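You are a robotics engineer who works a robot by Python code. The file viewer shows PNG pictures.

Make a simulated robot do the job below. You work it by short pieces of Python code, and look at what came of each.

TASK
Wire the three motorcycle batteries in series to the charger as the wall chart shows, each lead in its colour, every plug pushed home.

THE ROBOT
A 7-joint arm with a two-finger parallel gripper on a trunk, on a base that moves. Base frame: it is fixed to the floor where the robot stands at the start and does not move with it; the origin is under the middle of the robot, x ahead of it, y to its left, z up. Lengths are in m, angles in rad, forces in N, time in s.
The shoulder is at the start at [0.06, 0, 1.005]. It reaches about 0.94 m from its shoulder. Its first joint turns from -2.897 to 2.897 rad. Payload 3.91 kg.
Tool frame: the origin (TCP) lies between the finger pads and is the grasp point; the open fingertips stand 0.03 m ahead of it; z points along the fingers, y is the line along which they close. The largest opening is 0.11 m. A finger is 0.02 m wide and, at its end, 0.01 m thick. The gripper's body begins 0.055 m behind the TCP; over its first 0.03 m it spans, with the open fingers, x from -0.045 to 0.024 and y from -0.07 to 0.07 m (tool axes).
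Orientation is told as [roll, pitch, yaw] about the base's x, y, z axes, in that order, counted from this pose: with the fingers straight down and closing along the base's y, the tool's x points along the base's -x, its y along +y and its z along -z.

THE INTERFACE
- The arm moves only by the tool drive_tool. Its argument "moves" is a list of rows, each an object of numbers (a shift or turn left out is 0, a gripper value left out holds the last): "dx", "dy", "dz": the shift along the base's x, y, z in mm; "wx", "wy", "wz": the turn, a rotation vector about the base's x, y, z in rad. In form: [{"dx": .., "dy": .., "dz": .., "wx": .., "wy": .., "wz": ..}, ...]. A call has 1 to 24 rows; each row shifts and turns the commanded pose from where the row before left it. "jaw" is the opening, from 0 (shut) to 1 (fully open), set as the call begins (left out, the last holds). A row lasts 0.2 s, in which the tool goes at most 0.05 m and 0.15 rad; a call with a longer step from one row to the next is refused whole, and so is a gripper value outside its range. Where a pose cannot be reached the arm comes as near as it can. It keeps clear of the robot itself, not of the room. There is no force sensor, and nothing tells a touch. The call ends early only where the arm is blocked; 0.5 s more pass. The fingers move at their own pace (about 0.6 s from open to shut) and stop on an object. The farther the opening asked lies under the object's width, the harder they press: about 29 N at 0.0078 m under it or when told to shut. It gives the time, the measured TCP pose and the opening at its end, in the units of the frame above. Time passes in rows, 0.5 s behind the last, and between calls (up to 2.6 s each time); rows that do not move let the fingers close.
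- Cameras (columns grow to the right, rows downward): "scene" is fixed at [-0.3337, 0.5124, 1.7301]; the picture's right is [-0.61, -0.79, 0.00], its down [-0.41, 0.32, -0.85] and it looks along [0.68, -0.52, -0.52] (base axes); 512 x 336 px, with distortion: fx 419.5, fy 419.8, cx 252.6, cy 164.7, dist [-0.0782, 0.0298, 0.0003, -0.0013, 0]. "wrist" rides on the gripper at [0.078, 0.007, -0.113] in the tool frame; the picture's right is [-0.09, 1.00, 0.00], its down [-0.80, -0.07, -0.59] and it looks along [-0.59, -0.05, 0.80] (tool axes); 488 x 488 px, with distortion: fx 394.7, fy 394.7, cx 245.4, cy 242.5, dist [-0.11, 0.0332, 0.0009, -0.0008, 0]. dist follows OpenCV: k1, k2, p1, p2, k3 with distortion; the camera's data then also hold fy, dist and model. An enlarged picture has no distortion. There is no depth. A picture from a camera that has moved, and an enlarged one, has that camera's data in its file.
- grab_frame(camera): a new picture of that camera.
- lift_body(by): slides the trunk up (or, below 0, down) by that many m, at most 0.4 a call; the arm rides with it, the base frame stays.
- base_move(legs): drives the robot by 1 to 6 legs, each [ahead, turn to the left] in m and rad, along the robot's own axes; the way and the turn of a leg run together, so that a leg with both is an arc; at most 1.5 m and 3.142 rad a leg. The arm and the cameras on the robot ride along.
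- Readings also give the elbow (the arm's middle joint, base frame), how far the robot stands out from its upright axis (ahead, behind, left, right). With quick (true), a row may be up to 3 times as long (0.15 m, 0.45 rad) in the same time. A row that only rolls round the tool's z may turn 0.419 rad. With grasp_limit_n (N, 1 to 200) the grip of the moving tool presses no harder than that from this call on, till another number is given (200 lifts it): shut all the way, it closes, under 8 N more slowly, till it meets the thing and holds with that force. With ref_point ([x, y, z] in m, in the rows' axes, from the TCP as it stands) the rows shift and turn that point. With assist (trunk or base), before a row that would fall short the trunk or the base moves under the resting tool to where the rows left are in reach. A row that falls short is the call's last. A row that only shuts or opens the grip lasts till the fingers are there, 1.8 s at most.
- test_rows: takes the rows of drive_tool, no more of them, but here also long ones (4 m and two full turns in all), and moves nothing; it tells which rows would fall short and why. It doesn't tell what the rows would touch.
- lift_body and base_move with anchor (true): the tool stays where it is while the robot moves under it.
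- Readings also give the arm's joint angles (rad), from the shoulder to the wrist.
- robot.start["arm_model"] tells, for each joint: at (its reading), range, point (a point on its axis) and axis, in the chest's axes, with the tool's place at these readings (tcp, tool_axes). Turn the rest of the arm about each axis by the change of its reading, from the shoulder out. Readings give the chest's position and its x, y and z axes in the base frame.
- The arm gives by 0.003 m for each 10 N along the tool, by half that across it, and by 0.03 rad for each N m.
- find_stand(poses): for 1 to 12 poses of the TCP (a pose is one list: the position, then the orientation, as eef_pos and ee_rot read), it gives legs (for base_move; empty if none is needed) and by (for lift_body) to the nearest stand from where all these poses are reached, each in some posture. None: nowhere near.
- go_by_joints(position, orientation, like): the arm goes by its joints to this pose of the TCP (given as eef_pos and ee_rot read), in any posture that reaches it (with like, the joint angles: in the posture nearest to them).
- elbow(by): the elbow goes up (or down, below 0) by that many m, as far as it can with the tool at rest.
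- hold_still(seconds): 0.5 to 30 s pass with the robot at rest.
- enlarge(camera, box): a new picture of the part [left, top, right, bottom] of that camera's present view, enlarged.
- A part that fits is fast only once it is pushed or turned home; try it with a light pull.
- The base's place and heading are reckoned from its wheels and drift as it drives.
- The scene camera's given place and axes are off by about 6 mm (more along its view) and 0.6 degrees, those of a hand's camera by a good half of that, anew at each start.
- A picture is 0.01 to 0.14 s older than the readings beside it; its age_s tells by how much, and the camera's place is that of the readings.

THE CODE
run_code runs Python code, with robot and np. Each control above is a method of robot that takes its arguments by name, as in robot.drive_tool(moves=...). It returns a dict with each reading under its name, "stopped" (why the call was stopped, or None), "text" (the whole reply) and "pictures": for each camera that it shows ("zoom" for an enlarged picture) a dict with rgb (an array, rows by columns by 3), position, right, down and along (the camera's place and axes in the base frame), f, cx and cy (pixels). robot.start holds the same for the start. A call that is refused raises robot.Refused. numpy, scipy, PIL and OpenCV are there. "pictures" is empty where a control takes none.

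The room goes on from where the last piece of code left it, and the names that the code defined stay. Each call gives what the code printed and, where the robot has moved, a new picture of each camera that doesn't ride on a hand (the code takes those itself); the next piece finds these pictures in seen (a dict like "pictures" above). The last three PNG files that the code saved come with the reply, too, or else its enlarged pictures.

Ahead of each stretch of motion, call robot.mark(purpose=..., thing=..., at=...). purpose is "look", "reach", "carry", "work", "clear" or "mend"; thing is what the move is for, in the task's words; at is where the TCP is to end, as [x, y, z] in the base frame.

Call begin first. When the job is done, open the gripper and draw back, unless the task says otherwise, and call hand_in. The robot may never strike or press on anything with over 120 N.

Request:
begin()

```text
The code runs in /workdir/runs/start0.
t: 0.0
eef_pos: [0.3686, 0.1833, 1.2356]
ee_rot: [0.0, 0.001, 0.001]
finger_gap: 0.1098
joint angles: [-0.838, -0.073, -0.279, 1.599, -0.021, 1.613, 0.559]
elbow: [0.0721, -0.0005, 1.3854]
trunk travel left (down, up): [-0.45, 0.16]
robot x, y, heading: [0.0016, -0.0002, 0.002]
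stands out: [0.423, 0.25, 0.258, 0.258]
chest position: [-0.0005, 0.0003, 1.0049]
chest axes: [[1.0, 0.0, 0.0], [0.0, 1.0, -0.0001], [0.0, 0.0001, 1.0]]
at 0 s; pictures: scene
```

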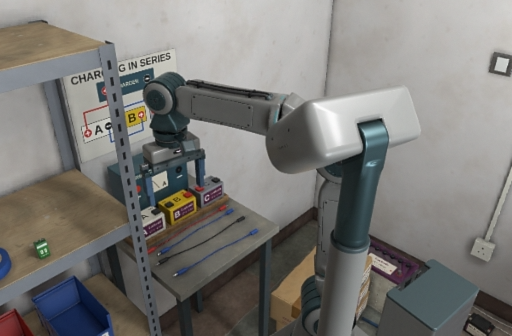

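```python
import numpy as np, cv2
from PIL import Image
print(robot.start.keys())
print(robot.start['arm_model'])
def save(p,name,scale=1):
    im=Image.fromarray(np.asarray(p['rgb']).astype(np.uint8))
    if scale!=1: im=im.resize((int(im.width*scale),int(im.height*scale)),Image.LANCZOS)
    im.save(name)
r=robot.grab_frame(camera='wrist'); w0=r['pictures']['wrist']; save(w0,'w0.png',2)
print({k:v for k,v in w0.items() if k!='rgb'})
r=robot.enlarge(camera='scene',box=[55,40,205,170]); z1=r['pictures']['zoom']; save(z1,'z1.png')
print({k:v for k,v in z1.items() if k!='rgb'}, z1['rgb'].shape)
r=robot.enlarge(camera='scene',box=[110,150,290,300]); z2=r['pictures']['zoom']; save(z2,'z2.png')
print({k:v for k,v in z2.items() if k!='rgb'}, z2['rgb'].shape)
```

```text
dict_keys(['stopped', 'text', 't', 'eef_pos', 'ee_rot', 'finger_gap', 'joint angles', 'elbow', 'trunk travel left (down, up)', 'robot x, y, heading', 'stands out', 'chest position', 'chest axes', 'pictures', 'arm_model'])
{'at': [-0.83706, -0.07383, -0.27925, 1.59942, -0.02025, 1.61321, 0.55763], 'range': [[-2.86234, 2.86234], [-1.46608, 2.05949], [-2.56563, 2.56563], [0.03491, 2.56563], [-2.86234, 2.86234], [-2.00713, 2.00713], [-3.00197, 3.00197]], 'point': [[0.06, -0.0001, -0.1599], [0.06, -0.0001, 0.0001], [0.0544, -0.0064, 0.1138], [0.0732, -0.001, 0.3817], [0.1672, 0.0567, 0.4242], [0.369, 0.1825, 0.4343], [0.369, 0.1825, 0.3643]], 'axis': [[0.0, 0.0001, -1.0], [-0.7427, 0.6696, 0.0001], [-0.0494, -0.0549, 0.9973], [-0.5298, 0.8479, 0.0204], [0.8477, 0.5287, 0.0424], [-0.5292, 0.8485, 0.0001], [-0.0001, 0.0001, -1.0]], 'slides': [False, False, False, False, False, False, False], 'tcp': [0.369, 0.1825, 0.2293], 'tool_axes': [[-1.0, 0.0, 0.0001], [0.0, 1.0, 0.0001], [-0.0001, 0.0001, -1.0]]}
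{'position': array([0.2907, 0.1898, 1.3471]), 'right': array([ 8.690e-02,  9.962e-01, -4.000e-04]), 'down': array([ 0.8011, -0.0697,  0.5945]), 'along': array([ 0.5922, -0.052 , -0.8041]), 'f': 394.7, 'cx': 245.4, 'cy': 242.5, 'fy': 394.7, 'dist': array([-0.11  ,  0.0332,  0.0009, -0.0008,  0.    ]), 'model': 'radial', 'age_s': 0.045}
{'position': array([-0.3337,  0.5124,  1.7301]), 'right': array([-0.6114, -0.7914,  0.    ]), 'down': array([-0.4117,  0.3181, -0.854 ]), 'along': array([ 0.6758, -0.5221, -0.5203]), 'f': 1052.2, 'cx': 568.5, 'cy': 319.3, 'age_s': 0.043} (333, 512, 3)
{'position': array([-0.3337,  0.5124,  1.7301]), 'right': array([-0.6114, -0.7914,  0.    ]), 'down': array([-0.4117,  0.3181, -0.854 ]), 'along': array([ 0.6758, -0.5221, -0.5203]), 'f': 917.8, 'cx': 372.8, 'cy': 32.4, 'age_s': 0.043} (333, 512, 3)
at 0 s; pictures: w0.png, z1.png, z2.png
```

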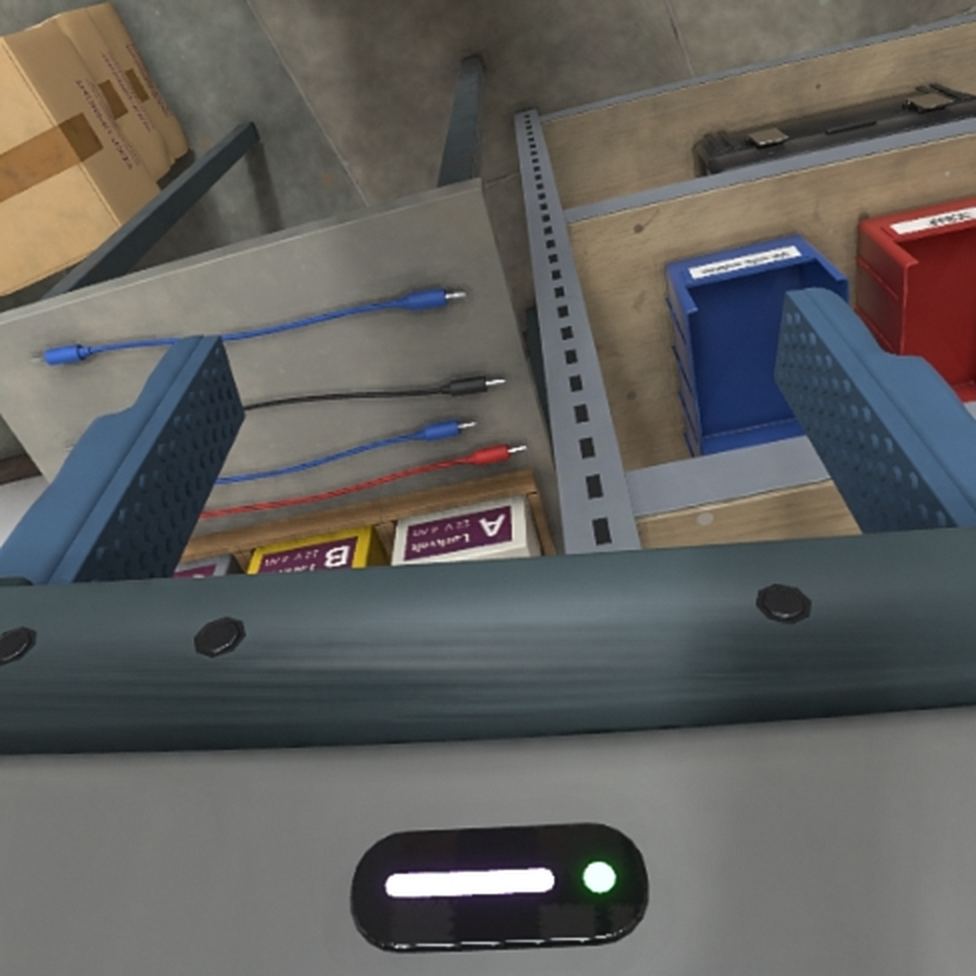

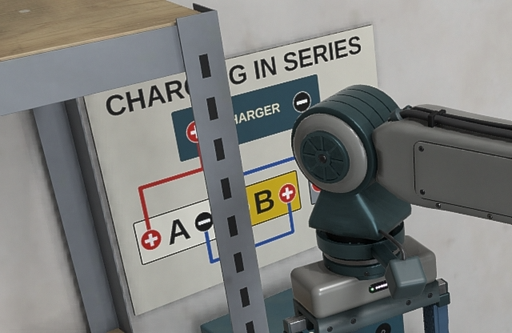

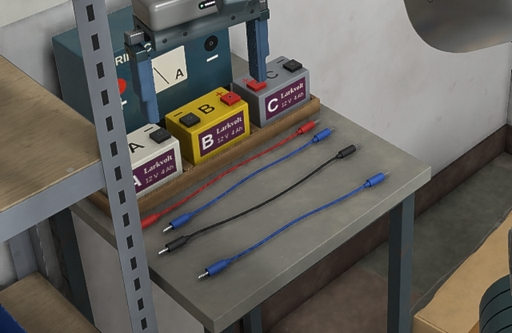

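```python
r=robot.enlarge(camera='scene',box=[70,60,170,160]); z3=r['pictures']['zoom']; save(z3,'z3.png',2)
r=robot.enlarge(camera='scene',box=[125,160,225,250]); z4=r['pictures']['zoom']; save(z4,'z4.png',2)
r=robot.enlarge(camera='scene',box=[145,195,275,290]); z5=r['pictures']['zoom']; save(z5,'z5.png',2)
print(z3['rgb'].shape,z4['rgb'].shape,z5['rgb'].shape)
for z in (z3,z4,z5): print({k:v for k,v in z.items() if k!='rgb'})
```

```text
(333, 512, 3) (333, 512, 3) (333, 512, 3)
{'position': array([-0.3337,  0.5124,  1.7301]), 'right': array([-0.6114, -0.7914,  0.    ]), 'down': array([-0.4117,  0.3181, -0.854 ]), 'along': array([ 0.6758, -0.5221, -0.5203]), 'f': 1371.8, 'cx': 694.9, 'cy': 348.1, 'age_s': 0.043}
{'position': array([-0.3337,  0.5124,  1.7301]), 'right': array([-0.6114, -0.7914,  0.    ]), 'down': array([-0.4117,  0.3181, -0.854 ]), 'along': array([ 0.6758, -0.5221, -0.5203]), 'f': 1539.4, 'cx': 542.5, 'cy': 17.3, 'age_s': 0.043}
{'position': array([-0.3337,  0.5124,  1.7301]), 'right': array([-0.6114, -0.7914,  0.    ]), 'down': array([-0.4117,  0.3181, -0.854 ]), 'along': array([ 0.6758, -0.5221, -0.5203]), 'f': 1451.4, 'cx': 404.8, 'cy': -105.0, 'age_s': 0.043}
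at 0 s; pictures: z3.png, z4.png, z5.png
```

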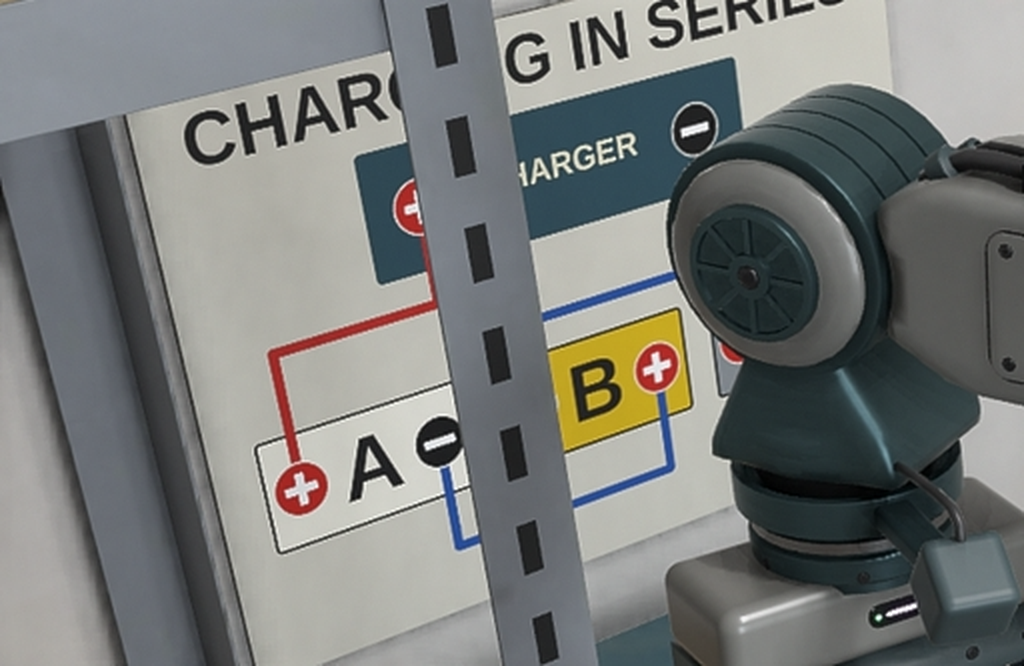

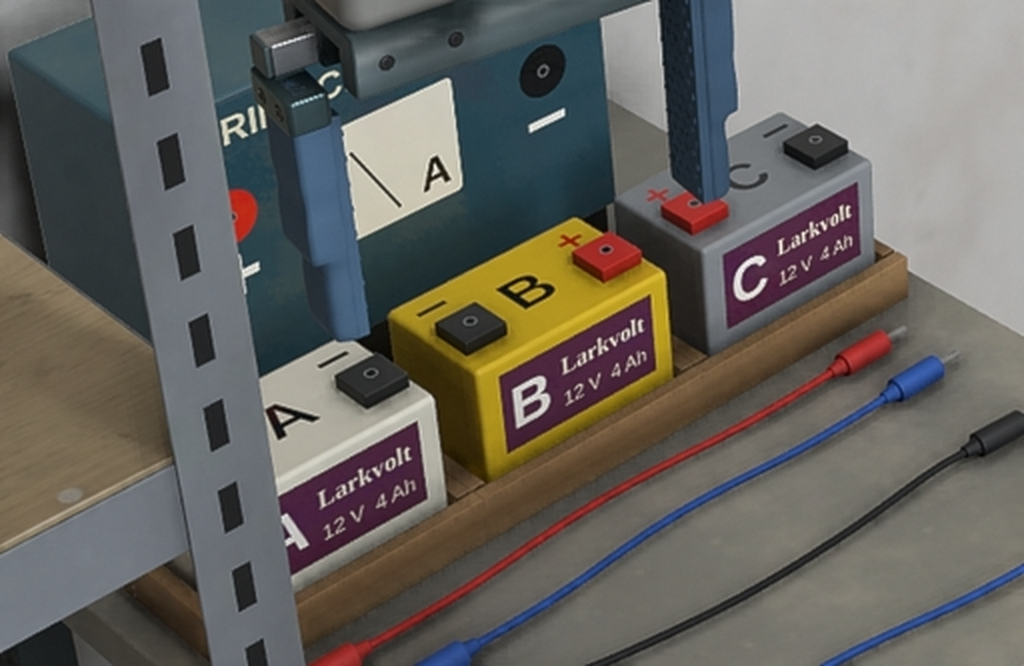

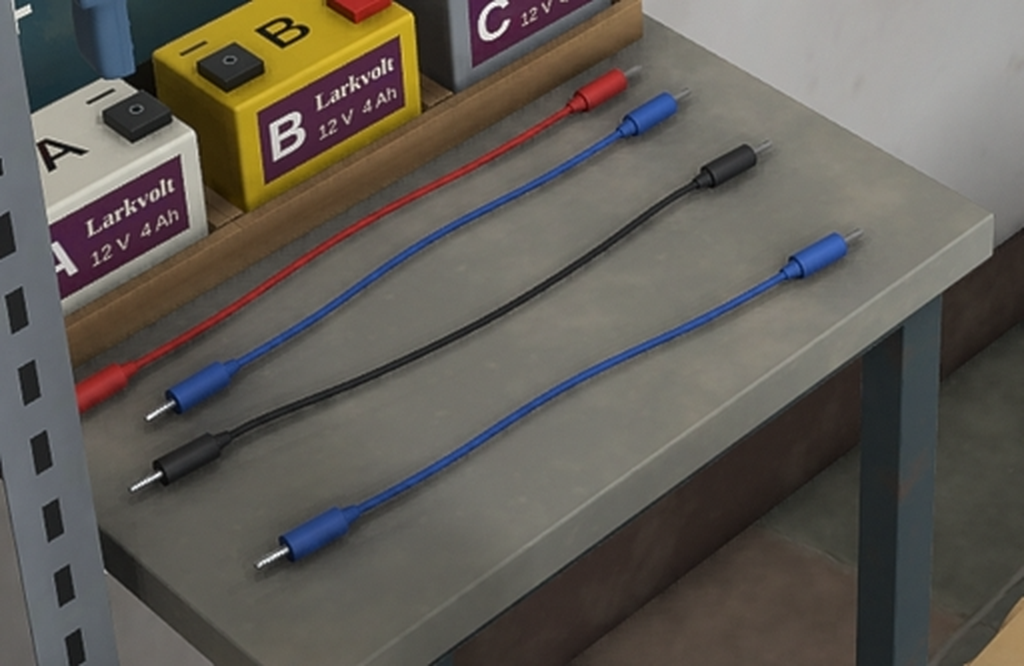

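```python
def zoom(cam,box,name=None,scale=2):
    r=robot.enlarge(camera=cam,box=[int(b) for b in box]); z=r['pictures']['zoom']
    if name: save(z,name,scale)
    return z
def ray(p,uv):
    u,v=uv
    if 'dist' in p and p.get('dist') is not None:
        K=np.array([[p['f'],0,p['cx']],[0,p.get('fy',p['f']),p['cy']],[0,0,1.]])
        xy=cv2.undistortPointsIter(np.array([[[u,v]]],float),K,np.array(p['dist'],float),None,None,(3,50,1e-9))[0,0]
    else: xy=np.array([(u-p['cx'])/p['f'],(v-p['cy'])/p['f']])
    d=xy[0]*np.array(p['right'])+xy[1]*np.array(p['down'])+np.array(p['along'])
    return np.array(p['position']),d/np.linalg.norm(d)
def proj(p,X):
    X=np.atleast_2d(X)-np.array(p['position'])
    c=np.stack([X@p['right'],X@p['down'],X@p['along']],1)
    if 'dist' in p and p.get('dist') is not None:
        K=np.array([[p['f'],0,p['cx']],[0,p.get('fy',p['f']),p['cy']],[0,0,1.]])
        return cv2.projectPoints(c.reshape(-1,1,3),np.zeros(3),np.zeros(3),K,np.array(p['dist'],float))[0][:,0]
    return np.stack([p['cx']+p['f']*c[:,0]/c[:,2],p['cy']+p['f']*c[:,1]/c[:,2]],1)
def tri(*rays):
    A=np.zeros((3,3));b=np.zeros(3)
    for o,d in rays:
        M=np.eye(3)-np.outer(d,d);A+=M;b+=M@o
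    X=np.linalg.solve(A,b)
    return X,[float(np.linalg.norm((np.eye(3)-np.outer(d,d))@(X-o))) for o,d in rays]
def onz(r,z):
    o,d=r; return o+d*(z-o[2])/d[2]
def s2(uv,s=2): # pixel in a picture scaled by s -> original
    return ((uv[0]+.5)/s-.5,(uv[1]+.5)/s-.5)
np.set_printoptions(precision=4,suppress=True)
wz1=zoom('wrist',[170,130,290,250],'wz1.png')
wz2=zoom('wrist',[0,140,120,260],'wz2.png')
wz3=zoom('wrist',[160,200,290,330],'wz3.png')
print(wz1['rgb'].shape)
```

```text
(488, 488, 3)
at 0 s; pictures: wz1.png, wz2.png, wz3.png
```

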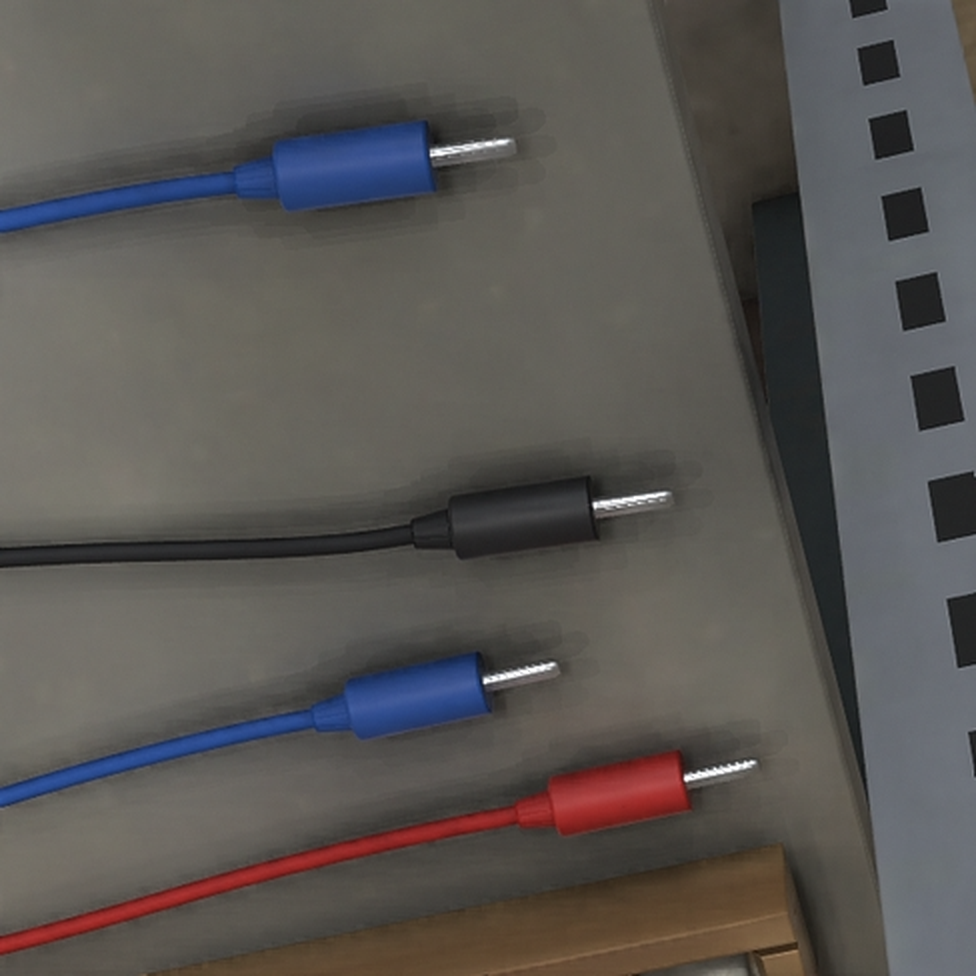

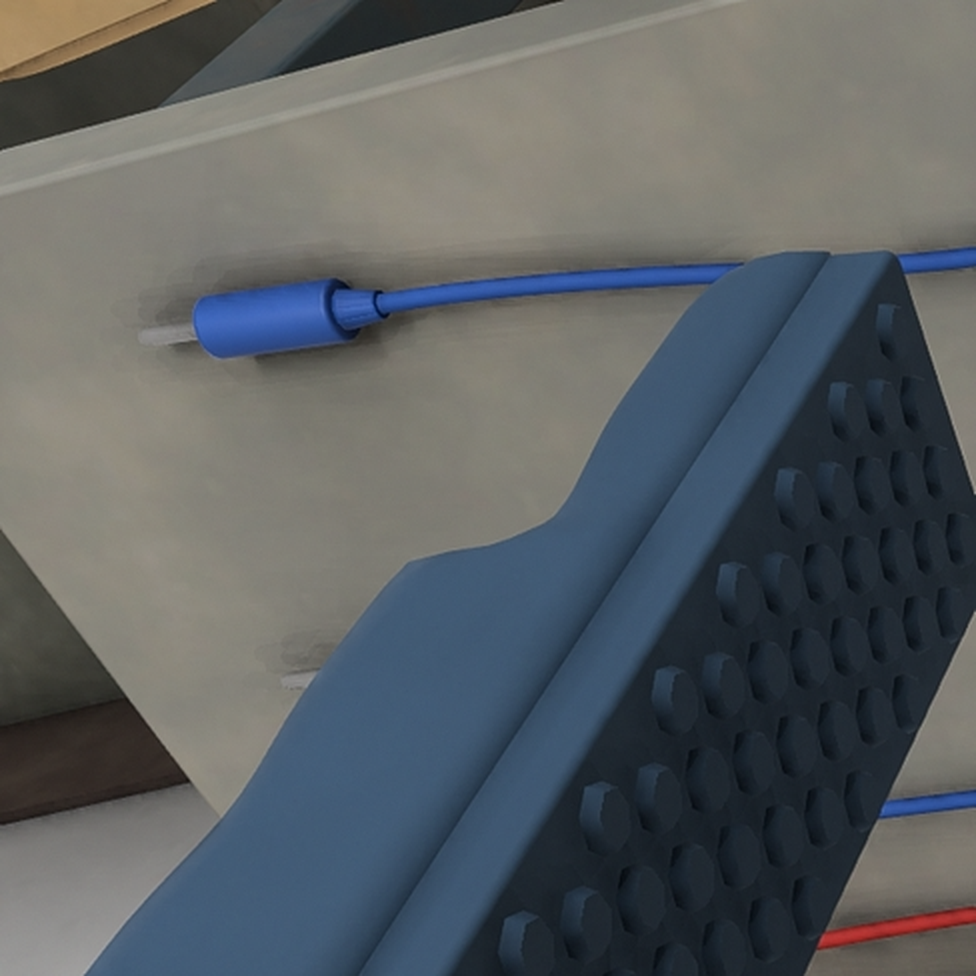

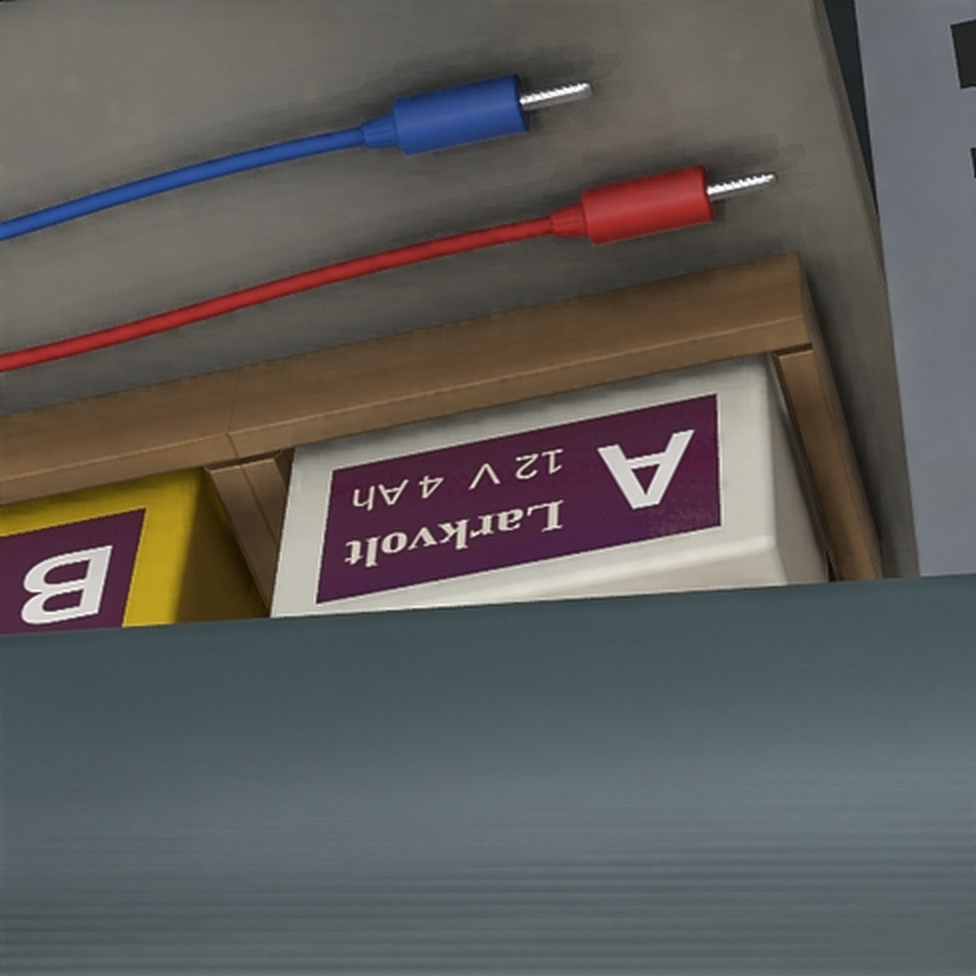

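```python
pairs={'b2L_tip':((515,146),(257,566)),'b2L_front':((432,156),(287,549)),'b2L_tail':((236,183),(358,510)),
'kL_tip':((672,497),(130,490)),'kL_front':((594,508),(162,474)),'kL_tail':((414,533),(230,436)),
'b1L_tip':((556,668),(146,419)),'b1L_front':((484,682),(174,403)),'b1L_tail':((314,718),(238,364))}
P={}
for k,(a,b) in pairs.items():
    X,e=tri(ray(wz1,s2(a)),ray(z5,s2(b)));P[k]=X;print(k,X,np.round(e,4))
for k,(a,b) in {'b2R_tip':((139,338),(862,232)),'b2R_tail':((381,303),(785,273))}.items():
    X,e=tri(ray(wz2,s2(a)),ray(z5,s2(b)));P[k]=X;print(k,X,np.round(e,4))
```

```text
b2L_tip [0.5235 0.1517 0.7891] [0.0009 0.0009]
b2L_front [0.5243 0.1363 0.789 ] [0.0012 0.0012]
b2L_tail [0.5271 0.0991 0.7874] [0.0014 0.0014]
kL_tip [0.6002 0.1746 0.7877] [0.0004 0.0004]
kL_front [0.6016 0.1586 0.7868] [0.0001 0.0001]
kL_tail [0.6049 0.1222 0.786 ] [0.0006 0.0006]
b1L_tip [0.64   0.1473 0.7847] [0.0004 0.0004]
b1L_front [0.6426 0.1318 0.7838] [0.0003 0.0003]
b1L_tail [0.6494 0.0949 0.7824] [0.0004 0.0004]
b2R_tip [ 0.5437 -0.2034  0.7857] [0.0057 0.0057]
b2R_tail [ 0.541  -0.1516  0.7858] [0.004 0.004]
at 0 s; pictures: none, as the robot has not moved
```

```python
zt=0.786
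for k,uv in {'rR_tip':(639,68),'rR_front':(622,78),'rR_tail':(571,107),'b1R_tip':(690,92),'b1R_front':(672,101),'b1R_tail':(621,130),'kR_tip':(772,143),'kR_front':(751,154),'kR_tail':(697,182),'b2R_tip':(862,232),'b2R_front':(841,243),'b2R_tail':(785,273)}.items():
    P[k]=onz(ray(z5,s2(uv)),zt);print(k,P[k])
for k,uv in {'rL_tip':(756,764),'rL_front':(685,779),'rL_tail':(518,813)}.items():
    P[k]=onz(ray(wz1,s2(uv)),0.784);print(k,P[k])
print('table corner R',onz(ray(z5,s2((992,215))),0.778))
print('table L',onz(ray(w0,s2((482,182))),0.778),onz(ray(w0,s2((520,350))),0.778),onz(ray(w0,s2((0,318))),0.778))
# tray corner
print('tray bottom L',onz(ray(wz3,s2((797,254))),0.778))
print('tray bottom R',onz(ray(z4,s2((905,297))),0.778))
# label A top right corner
print(tri(ray(wz3,s2((316,603))),ray(z4,s2((418,421)))))
print(tri(ray(wz3,s2((331,470))),ray(z4,s2((429,496)))))
print(tri(ray(wz3,s2((146,508))),ray(z4,s2((508,453)))))
for z in (0.86,0.87,0.88):
  print(z,[onz(ray(z4,s2(uv)),z) for uv in [(371,373),(470,321),(606,250),(694,203),(815,140)]])
```

```text
rR_tip [ 0.721  -0.1856  0.786 ]
rR_front [ 0.7193 -0.1733  0.786 ]
rR_tail [ 0.7148 -0.1375  0.786 ]
b1R_tip [ 0.6869 -0.195   0.786 ]
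b1R_front [ 0.6863 -0.1828  0.786 ]
b1R_tail [ 0.6824 -0.1473  0.786 ]
kR_tip [ 0.6253 -0.2034  0.786 ]
kR_front [ 0.6246 -0.1892  0.786 ]
kR_tail [ 0.6232 -0.1537  0.786 ]
b2R_tip [ 0.5408 -0.196   0.786 ]
b2R_front [ 0.5406 -0.1825  0.786 ]
b2R_tail [ 0.5397 -0.1468  0.786 ]
rL_tip [0.6678 0.1871 0.784 ]
rL_front [0.6703 0.1718 0.784 ]
rL_tail [0.676  0.1352 0.784 ]
table corner R [ 0.5182 -0.2626  0.778 ]
table L [0.4432 0.1697 0.778 ] [0.5778 0.1875 0.778 ] [ 0.5081 -0.2264  0.778 ]
tray bottom L [0.6939 0.1913 0.778 ]
tray bottom R [ 0.7528 -0.208   0.778 ]
(array([0.7306, 0.0763, 0.8485]), [0.0008536405169879894, 0.0008536405169883689])
(array([0.7254, 0.0776, 0.8082]), [0.00012366528889408922, 0.00012366528889420523])
(array([0.7397, 0.0295, 0.8005]), [1.3794677065860953e-05, 1.3794677065864092e-05])
0.86 [array([0.761 , 0.0823, 0.86  ]), array([0.7689, 0.0272, 0.86  ]), array([ 0.78  , -0.0527,  0.86  ]), array([ 0.7885, -0.1079,  0.86  ]), array([ 0.7994, -0.1872,  0.86  ])]
0.87 [array([0.7484, 0.0872, 0.87  ]), array([0.7562, 0.0328, 0.87  ]), array([ 0.7672, -0.0462,  0.87  ]), array([ 0.7756, -0.1008,  0.87  ]), array([ 0.7864, -0.1791,  0.87  ])]
0.88 [array([0.7358, 0.0922, 0.88  ]), array([0.7435, 0.0384, 0.88  ]), array([ 0.7544, -0.0397,  0.88  ]), array([ 0.7627, -0.0936,  0.88  ]), array([ 0.7734, -0.1711,  0.88  ])]
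at 0 s; pictures: none, as the robot has not moved
```

```python
s0=robot.grab_frame(camera='scene')['pictures']['scene']; save(s0,'s0.png',3)
zg=zoom('scene',[120,100,230,215],'zg.png')
zs=zoom('scene',[0,130,200,336],'zs.png')
```

```text
at 0 s; pictures: s0.png, zg.png, zs.png
```

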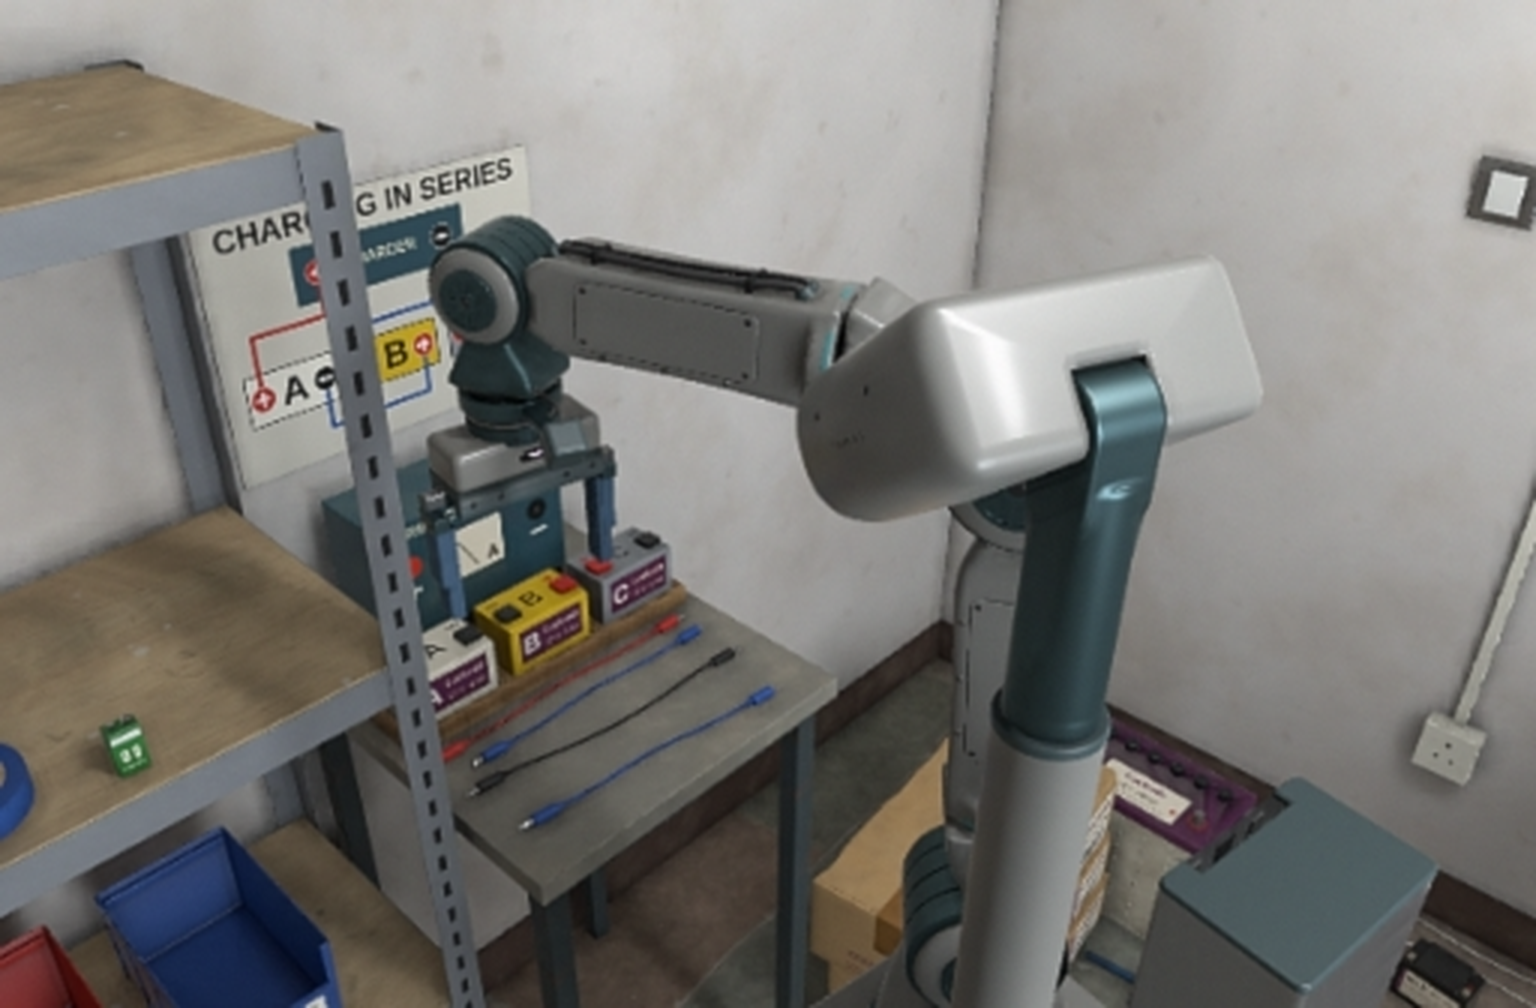

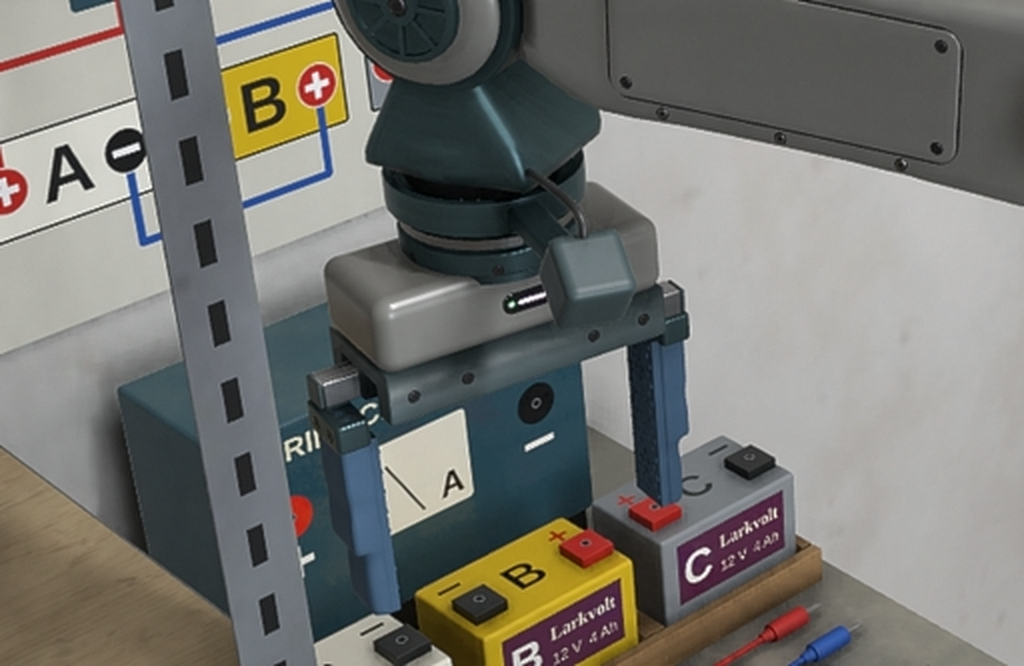

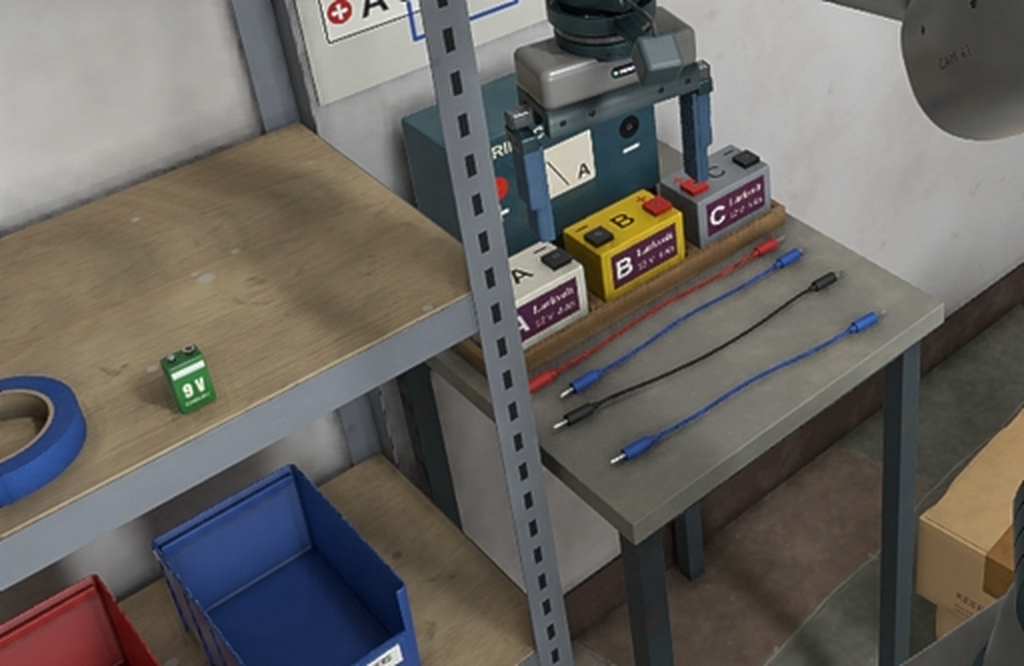

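```python
def vline(r1,r2):
    (o1,d1),(o2,d2)=r1,r2
    t=np.linalg.solve(np.array([d1[:2],-d2[:2]]).T,(o2-o1)[:2]); return (o1+t[0]*d1)[:2]
# post: edge toward the table
print('post right edge',vline(ray(w0,s2((565,550))),ray(zs,s2((516,300)))), vline(ray(w0,s2((540,330))),ray(zs,s2((545,500)))))
print('post left edge',vline(ray(w0,s2((640,545))),ray(zs,s2((471,300)))))
print('shelf corner',tri(ray(w0,s2((635,513))),ray(zs,s2((471,293)))))
print('table corner L',tri(ray(w0,s2((482,188))),ray(zs,s2((635,528)))))
Xs,_=tri(ray(w0,s2((635,513))),ray(zs,s2((471,293))))
print('shelf back corner',onz(ray(zs,s2((303,125))),Xs[2]),'front far',onz(ray(zs,s2((0,540))),Xs[2]))
print('shelf top', [onz(ray(s0,s2((325,128),3)),z) for z in (1.4,1.45,1.5)])
# hand body corners
def onplane(r,n,c):
    o,d=r; n=np.array(n,float); return o+d*(c-n@o)/(n@d)
tcp=np.array(robot.start['eef_pos'])
for nm,uv,x in [('housing L low',(386,428),-0.024),('housing R low',(665,333),-0.024),('carriage L',(340,450),-0.012),('tip L',(378,614),-0.01),('tip R',(668,506),-0.01),('grey L top',(383,312),-0.024),('grey R top',(655,222),-0.024)]:
    print(nm,onplane(ray(zg,s2(uv)),[1,0,0],tcp[0]+x)-tcp)
for nm,uv,y in [('housing L back',(331,345),0.06),('grey back',(326,268),0.06)]:
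    print(nm,onplane(ray(zg,s2(uv)),[0,1,0],tcp[1]+y)-tcp)
print('camera',proj(zg,w0['position'])*2)
# charger
ang=0.148;U=np.array([np.cos(ang),np.sin(ang),0]);V=np.array([-np.sin(ang),np.cos(ang),0]);Z=np.array([0,0,1.])
def T(X): X=np.asarray(X); return np.stack([X@U,X@V,X@Z],-1)
for k in P: print(k,T(P[k]))
print('tray',T([0.6939,0.1913,0.778]),T([0.7528,-0.208,0.778]),'label',T([0.7306,0.0763,0.8485]),T([0.7397,0.0295,0.8005]))
for u in (0.81,0.83,0.85):
    print(u,[T(onplane(ray(z4,s2(uv)),U,u)) for uv in [(232,216),(543,71),(614,205)]])
```

```text
post right edge [0.5589 0.2041] [0.5736 0.205 ]
post left edge [0.559  0.2424]
shelf corner (array([0.5544, 0.2427, 1.0223]), [3.925786734006581e-05, 3.925786733989036e-05])
table corner L (array([0.4469, 0.1699, 0.7809]), [0.000520840166452997, 0.0005208401664530333])
shelf back corner [0.9127 0.268  1.0223] front far [0.5015 0.6013 1.0223]
shelf top [array([0.9133, 0.0936, 1.4   ]), array([0.7244, 0.157 , 1.45  ]), array([0.5355, 0.2204, 1.5   ])]
housing L low [-0.024   0.0568  0.0445]
housing R low [-0.024  -0.056   0.0422]
carriage L [-0.012   0.0698  0.0344]
tip L [-0.01    0.0646 -0.0405]
tip R [-0.01   -0.0595 -0.0446]
grey L top [-0.024   0.0519  0.0891]
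grey R top [-0.024  -0.0553  0.0889]
housing L back [0.0066 0.06   0.0647]
grey back [0.0001 0.06   0.0983]
camera [[574.6805 274.9005]]
b2L_tip [0.5402 0.0728 0.7891]
b2L_front [0.5387 0.0575 0.789 ]
b2L_tail [0.536  0.0203 0.7874]
kL_tip [0.6194 0.0842 0.7877]
kL_front [0.6184 0.0682 0.7868]
kL_tail [0.6163 0.0317 0.786 ]
b1L_tip [0.6547 0.0513 0.7847]
b1L_front [0.655  0.0356 0.7838]
b1L_tail [ 0.6563 -0.0019  0.7824]
b2R_tip [ 0.506  -0.2736  0.786 ]
b2R_tail [ 0.5122 -0.2247  0.786 ]
rR_tip [ 0.6858 -0.2899  0.786 ]
rR_front [ 0.6859 -0.2774  0.786 ]
rR_tail [ 0.6868 -0.2414  0.786 ]
b1R_tip [ 0.6506 -0.2942  0.786 ]
b1R_front [ 0.6519 -0.2821  0.786 ]
b1R_tail [ 0.6532 -0.2463  0.786 ]
kR_tip [ 0.5884 -0.2933  0.786 ]
kR_front [ 0.5899 -0.2793  0.786 ]
kR_tail [ 0.5937 -0.2439  0.786 ]
b2R_front [ 0.5078 -0.2602  0.786 ]
rL_tip [0.6881 0.0866 0.784 ]
rL_front [0.6883 0.071  0.784 ]
rL_tail [0.6886 0.0341 0.784 ]
tray [0.7145 0.0869 0.778 ] [ 0.7139 -0.3167  0.778 ] label [ 0.7339 -0.0323  0.8485] [ 0.736  -0.0799  0.8005]
0.81 [array([0.81  , 0.0004, 0.9417]), array([ 0.81  , -0.1736,  0.9399]), array([ 0.81  , -0.2076,  0.8445])]
0.83 [array([ 0.83  , -0.01  ,  0.9269]), array([ 0.83  , -0.1873,  0.9251]), array([ 0.83  , -0.222 ,  0.8278])]
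0.85 [array([ 0.85  , -0.0204,  0.9121]), array([ 0.85  , -0.2011,  0.9102]), array([ 0.85  , -0.2363,  0.8112])]
at 0 s; pictures: none, as the robot has not moved
```

```python
from scipy.spatial.transform import Rotation as Rot, Slerp
from scipy.optimize import least_squares
R0=np.diag([-1.,1,-1])
def Rof(e): return Rot.from_euler('xyz',e).as_matrix()@R0
def eul(R): return Rot.from_matrix(R@R0.T).as_euler('xyz')
def B(u,v,z): return u*U+v*V+z*Z
def Bv(x): return B(*x)
def nrm(x): x=np.asarray(x,float); return x/np.linalg.norm(x)
def rv(a,th): return Rot.from_rotvec(nrm(a)*th).as_matrix()
def graspR(a,n,t,opt):
    a=nrm(a); n=nrm(n-(n@a)*a); t=np.radians(t)
    z=np.cos(t)*n+np.sin(t)*a; x=np.cos(t)*a-np.sin(t)*n
    if opt=='B': x=-x
    return np.stack([x,np.cross(z,x),z],1)
class S: pass
st=S(); st.last=robot.start; st.p=np.array(robot.start['eef_pos']); st.R=Rof(robot.start['ee_rot']); st.cp=st.p.copy(); st.cR=st.R.copy(); st.log=[]
def upd(r,show=True):
    st.last=r; st.p=np.array(r['eef_pos']); st.R=Rof(r['ee_rot']); st.gap=r['finger_gap']; st.q=np.array(r['joint angles'])
    st.log.append((r['t'],st.p.copy(),st.R.copy(),st.q.copy(),st.cp.copy(),st.cR.copy(),np.array(r['chest position']),np.array(r['chest axes'])))
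    if show: print('t',r['t'],'stopped',r['stopped'],'tcp(T)',T(st.p),'err mm(T)',np.round(T(st.p-st.cp)*1000,2),'rot err',np.round(T(Rot.from_matrix(st.R@st.cR.T).as_rotvec()),4),'gap',st.gap,'\n q',st.q,'elbow(T)',T(np.array(r['elbow'])),'chest',r['chest position'],'base',r['robot x, y, heading'])
def path(wps,vmax=0.04,wmax=0.12,p0=None,Rs=None,smooth=0.25,ease=True,nmin=2):
    """dense, corner-rounded path through waypoints -> list of poses"""
    ps=[st.cp if p0 is None else p0]+[np.array(w[0],float) for w in wps]; Rl=[st.cR if Rs is None else Rs]+[w[1] for w in wps]
    c=[max(np.linalg.norm(ps[i+1]-ps[i])/vmax,Rot.from_matrix(Rl[i+1]@Rl[i].T).magnitude()/wmax,1e-3) for i in range(len(wps))]
    s=np.r_[0,np.cumsum(c)]; sl=Slerp(s,Rot.from_matrix(np.array(Rl)))
    def at(x):
        h=min(smooth*4,x,s[-1]-x) if len(wps)>1 else 0
        xs=np.clip(np.linspace(x-h,x+h,9),0,s[-1])
        return np.mean([[np.interp(y,s,np.array(ps)[:,k]) for k in range(3)] for y in xs],0), sl(xs).mean().as_matrix()
    n=max(nmin,int(np.ceil(s[-1]+(1.5 if ease else 0))))
    w=np.ones(n)
    if ease and n>=4: w[0]=w[-1]=0.4; w[1]=w[-2]=0.85
    xs=np.cumsum(w)/w.sum()*s[-1]
    return [at(min(x,s[-1])) for x in xs]
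def rows_of(poses,p0=None,Rs=None):
    p=st.cp if p0 is None else p0; R=st.cR if Rs is None else Rs; out=[]
    for q,Q in poses:
        d=(q-p)*1000; w=Rot.from_matrix(Q@R.T).as_rotvec()
        out.append(dict(dx=float(d[0]),dy=float(d[1]),dz=float(d[2]),wx=float(w[0]),wy=float(w[1]),wz=float(w[2]))); p,R=q,Q
    return out
def run(poses,gap=None,show=True,**kw):
    for i in range(0,len(poses),24):
        ch=poses[i:i+24]
        if gap is not None and i==0: kw2=dict(kw,jaw=float(np.clip(gap/0.11,0,1)))
        else: kw2=kw
        r=robot.drive_tool(moves=rows_of(ch),**kw2); st.cp,st.cR=ch[-1][0].copy(),ch[-1][1].copy(); upd(r,show)
        if r['stopped']: print(r['text']); break
    return r
def test(poses):
    r=robot.test_rows(moves=rows_of(poses)); print(r['text']); return r
# kinematics
am=robot.start['arm_model']
def fk(q,chest=None):
    R=np.eye(3); t=np.zeros(3); pts=[]
    for i in range(7):
        a=np.array(am['axis'][i]); p=np.array(am['point'][i]); pts.append(R@p+t)
        Ri=rv(a,q[i]-am['at'][i]); t=R@(p-Ri@p)+t; R=R@Ri
    c=np.array(st.last['chest position']) if chest is None else chest
    return R@np.array(am['tcp'])+t+c, R@np.array(am['tool_axes']).T, np.array(pts)+c
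rng=np.array(am['range'])
def ik(p,R,q0,w=0.02):
    f=lambda q:np.r_[(fk(q)[0]-p)*10,Rot.from_matrix(fk(q)[1]@R.T).as_rotvec()*2,w*(q-q0)]
    r=least_squares(f,np.clip(q0,rng[:,0]+1e-3,rng[:,1]-1e-3),bounds=(rng[:,0],rng[:,1])); return r.x,np.linalg.norm(r.fun[:6])
st.q=np.array(robot.start['joint angles'])
CAMP=np.array([0.078,0.007,-0.113])
Rst=Rof(robot.start['ee_rot'])
CAMR=Rst.T@np.stack([w0['right'],w0['down'],w0['along']],1); CAMP=Rst.T@(w0['position']-np.array(robot.start['eef_pos']))
print(CAMP,CAMR)
def vcam(p,R):
    C=R@CAMR; d={k:v for k,v in w0.items() if k!='rgb'}; d.update(position=p+R@CAMP,right=C[:,0],down=C[:,1],along=C[:,2]); return d
soc=np.array([B(0.76,v,0.865) for v in (0.05,-0.03,-0.086,-0.166,-0.222,-0.302)]+[B(0.82,-0.005,0.935),B(0.82,-0.18,0.935),B(0.688,0.056,0.786),B(0.688,-0.26,0.786)])
for pos,t in [((0.58,-0.08,1.08),35),((0.56,-0.09,1.10),40),((0.58,-0.09,1.08),25)]:
    R=graspR(U,-Z,t,'B'); print(pos,t,np.round(proj(vcam(Bv(pos),R),soc)).tolist())
Rl=graspR(U,-Z,35,'B'); Rg=graspR(V,-Z+0.1*U,12,'B')
ps=path([(B(0.56,-0.08,1.09),Rl)]); print(len(ps)); test(ps)
ps2=path([(B(0.56,-0.08,1.09),Rl),(B(0.68,0.04,0.88),Rg),(B(0.688,0.051,0.807),Rg)],vmax=0.048,wmax=0.145); print(len(ps2)); test(ps2[:24])
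```

```text
[ 0.078   0.0066 -0.1114] [[-0.0879 -0.8004 -0.593 ]
 [ 0.9961 -0.0705 -0.0526]
 [ 0.0003 -0.5953  0.8035]]
(0.58, -0.08, 1.08) 35 [[382.0, 77.0], [300.0, 83.0], [242.0, 88.0], [161.0, 95.0], [106.0, 102.0], [31.0, 111.0], [327.0, 174.0], [161.0, 187.0], [391.0, -49.0], [44.0, -11.0]]
(0.56, -0.09, 1.1) 40 [[386.0, 47.0], [306.0, 52.0], [250.0, 57.0], [171.0, 65.0], [118.0, 71.0], [45.0, 80.0], [331.0, 142.0], [172.0, 154.0], [398.0, -80.0], [55.0, -42.0]]
(0.58, -0.09, 1.08) 25 [[390.0, 127.0], [311.0, 132.0], [256.0, 137.0], [178.0, 144.0], [125.0, 149.0], [53.0, 156.0], [340.0, 221.0], [175.0, 233.0], [393.0, 15.0], [75.0, 46.0]]
10
every row is in reach
21
every row is in reach
at 0 s; pictures: scene
```

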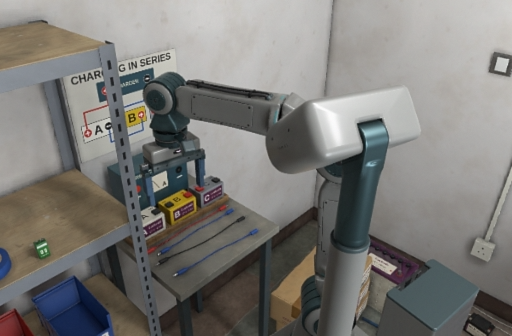

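```python
Rl=graspR(U,-Z,30,'B'); pl=B(0.57,-0.095,1.08)
robot.mark(purpose='reach',thing='red lead, left plug',at=[float(x) for x in pl])
r=run(path([(pl,Rl)]))
print(r['text'])
def grab(cam,name=None,scale=2):
    p=robot.grab_frame(camera=cam)['pictures'][cam]
    if name: save(p,name,scale)
    return p
w1=grab('wrist','w1.png'); z6=zoom('scene',[55,40,205,170],'z6.png'); z7=zoom('scene',[110,150,250,260],'z7.png')
```

```text
t 2.5 stopped None tcp(T) [ 0.5708 -0.0951  1.0786] err mm(T) [ 0.81 -0.11 -1.4 ] rot err [-0.0009  0.0036 -0.0015] gap 0.1098 
 q [-0.438  0.154 -0.553  1.894  0.335  0.632 -0.457] elbow(T) [ 0.1508 -0.0036  1.374 ] chest [-0.0004, 0.0003, 1.0049] base [0.0016, -0.0002, 0.002]
t: 2.5
eef_pos: [0.5786, -0.0099, 1.0786]
ee_rot: [-0.001, -0.52, 0.147]
finger_gap: 0.1098
joint angles: [-0.438, 0.154, -0.553, 1.894, 0.335, 0.632, -0.457]
elbow: [0.1497, 0.0187, 1.374]
joints allow a turn about the tool's z of: [4.014, -2.618]
trunk travel left (down, up): [-0.45, 0.16]
robot x, y, heading: [0.0016, -0.0002, 0.002]
stands out: [0.611, 0.25, 0.258, 0.258]
chest position: [-0.0004, 0.0003, 1.0049]
chest axes: [[1.0, 0.0, -0.0001], [0.0, 1.0, -0.0001], [0.0001, 0.0001, 1.0]]
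at 2 s; pictures: scene, w1.png, z6.png, z7.png
```

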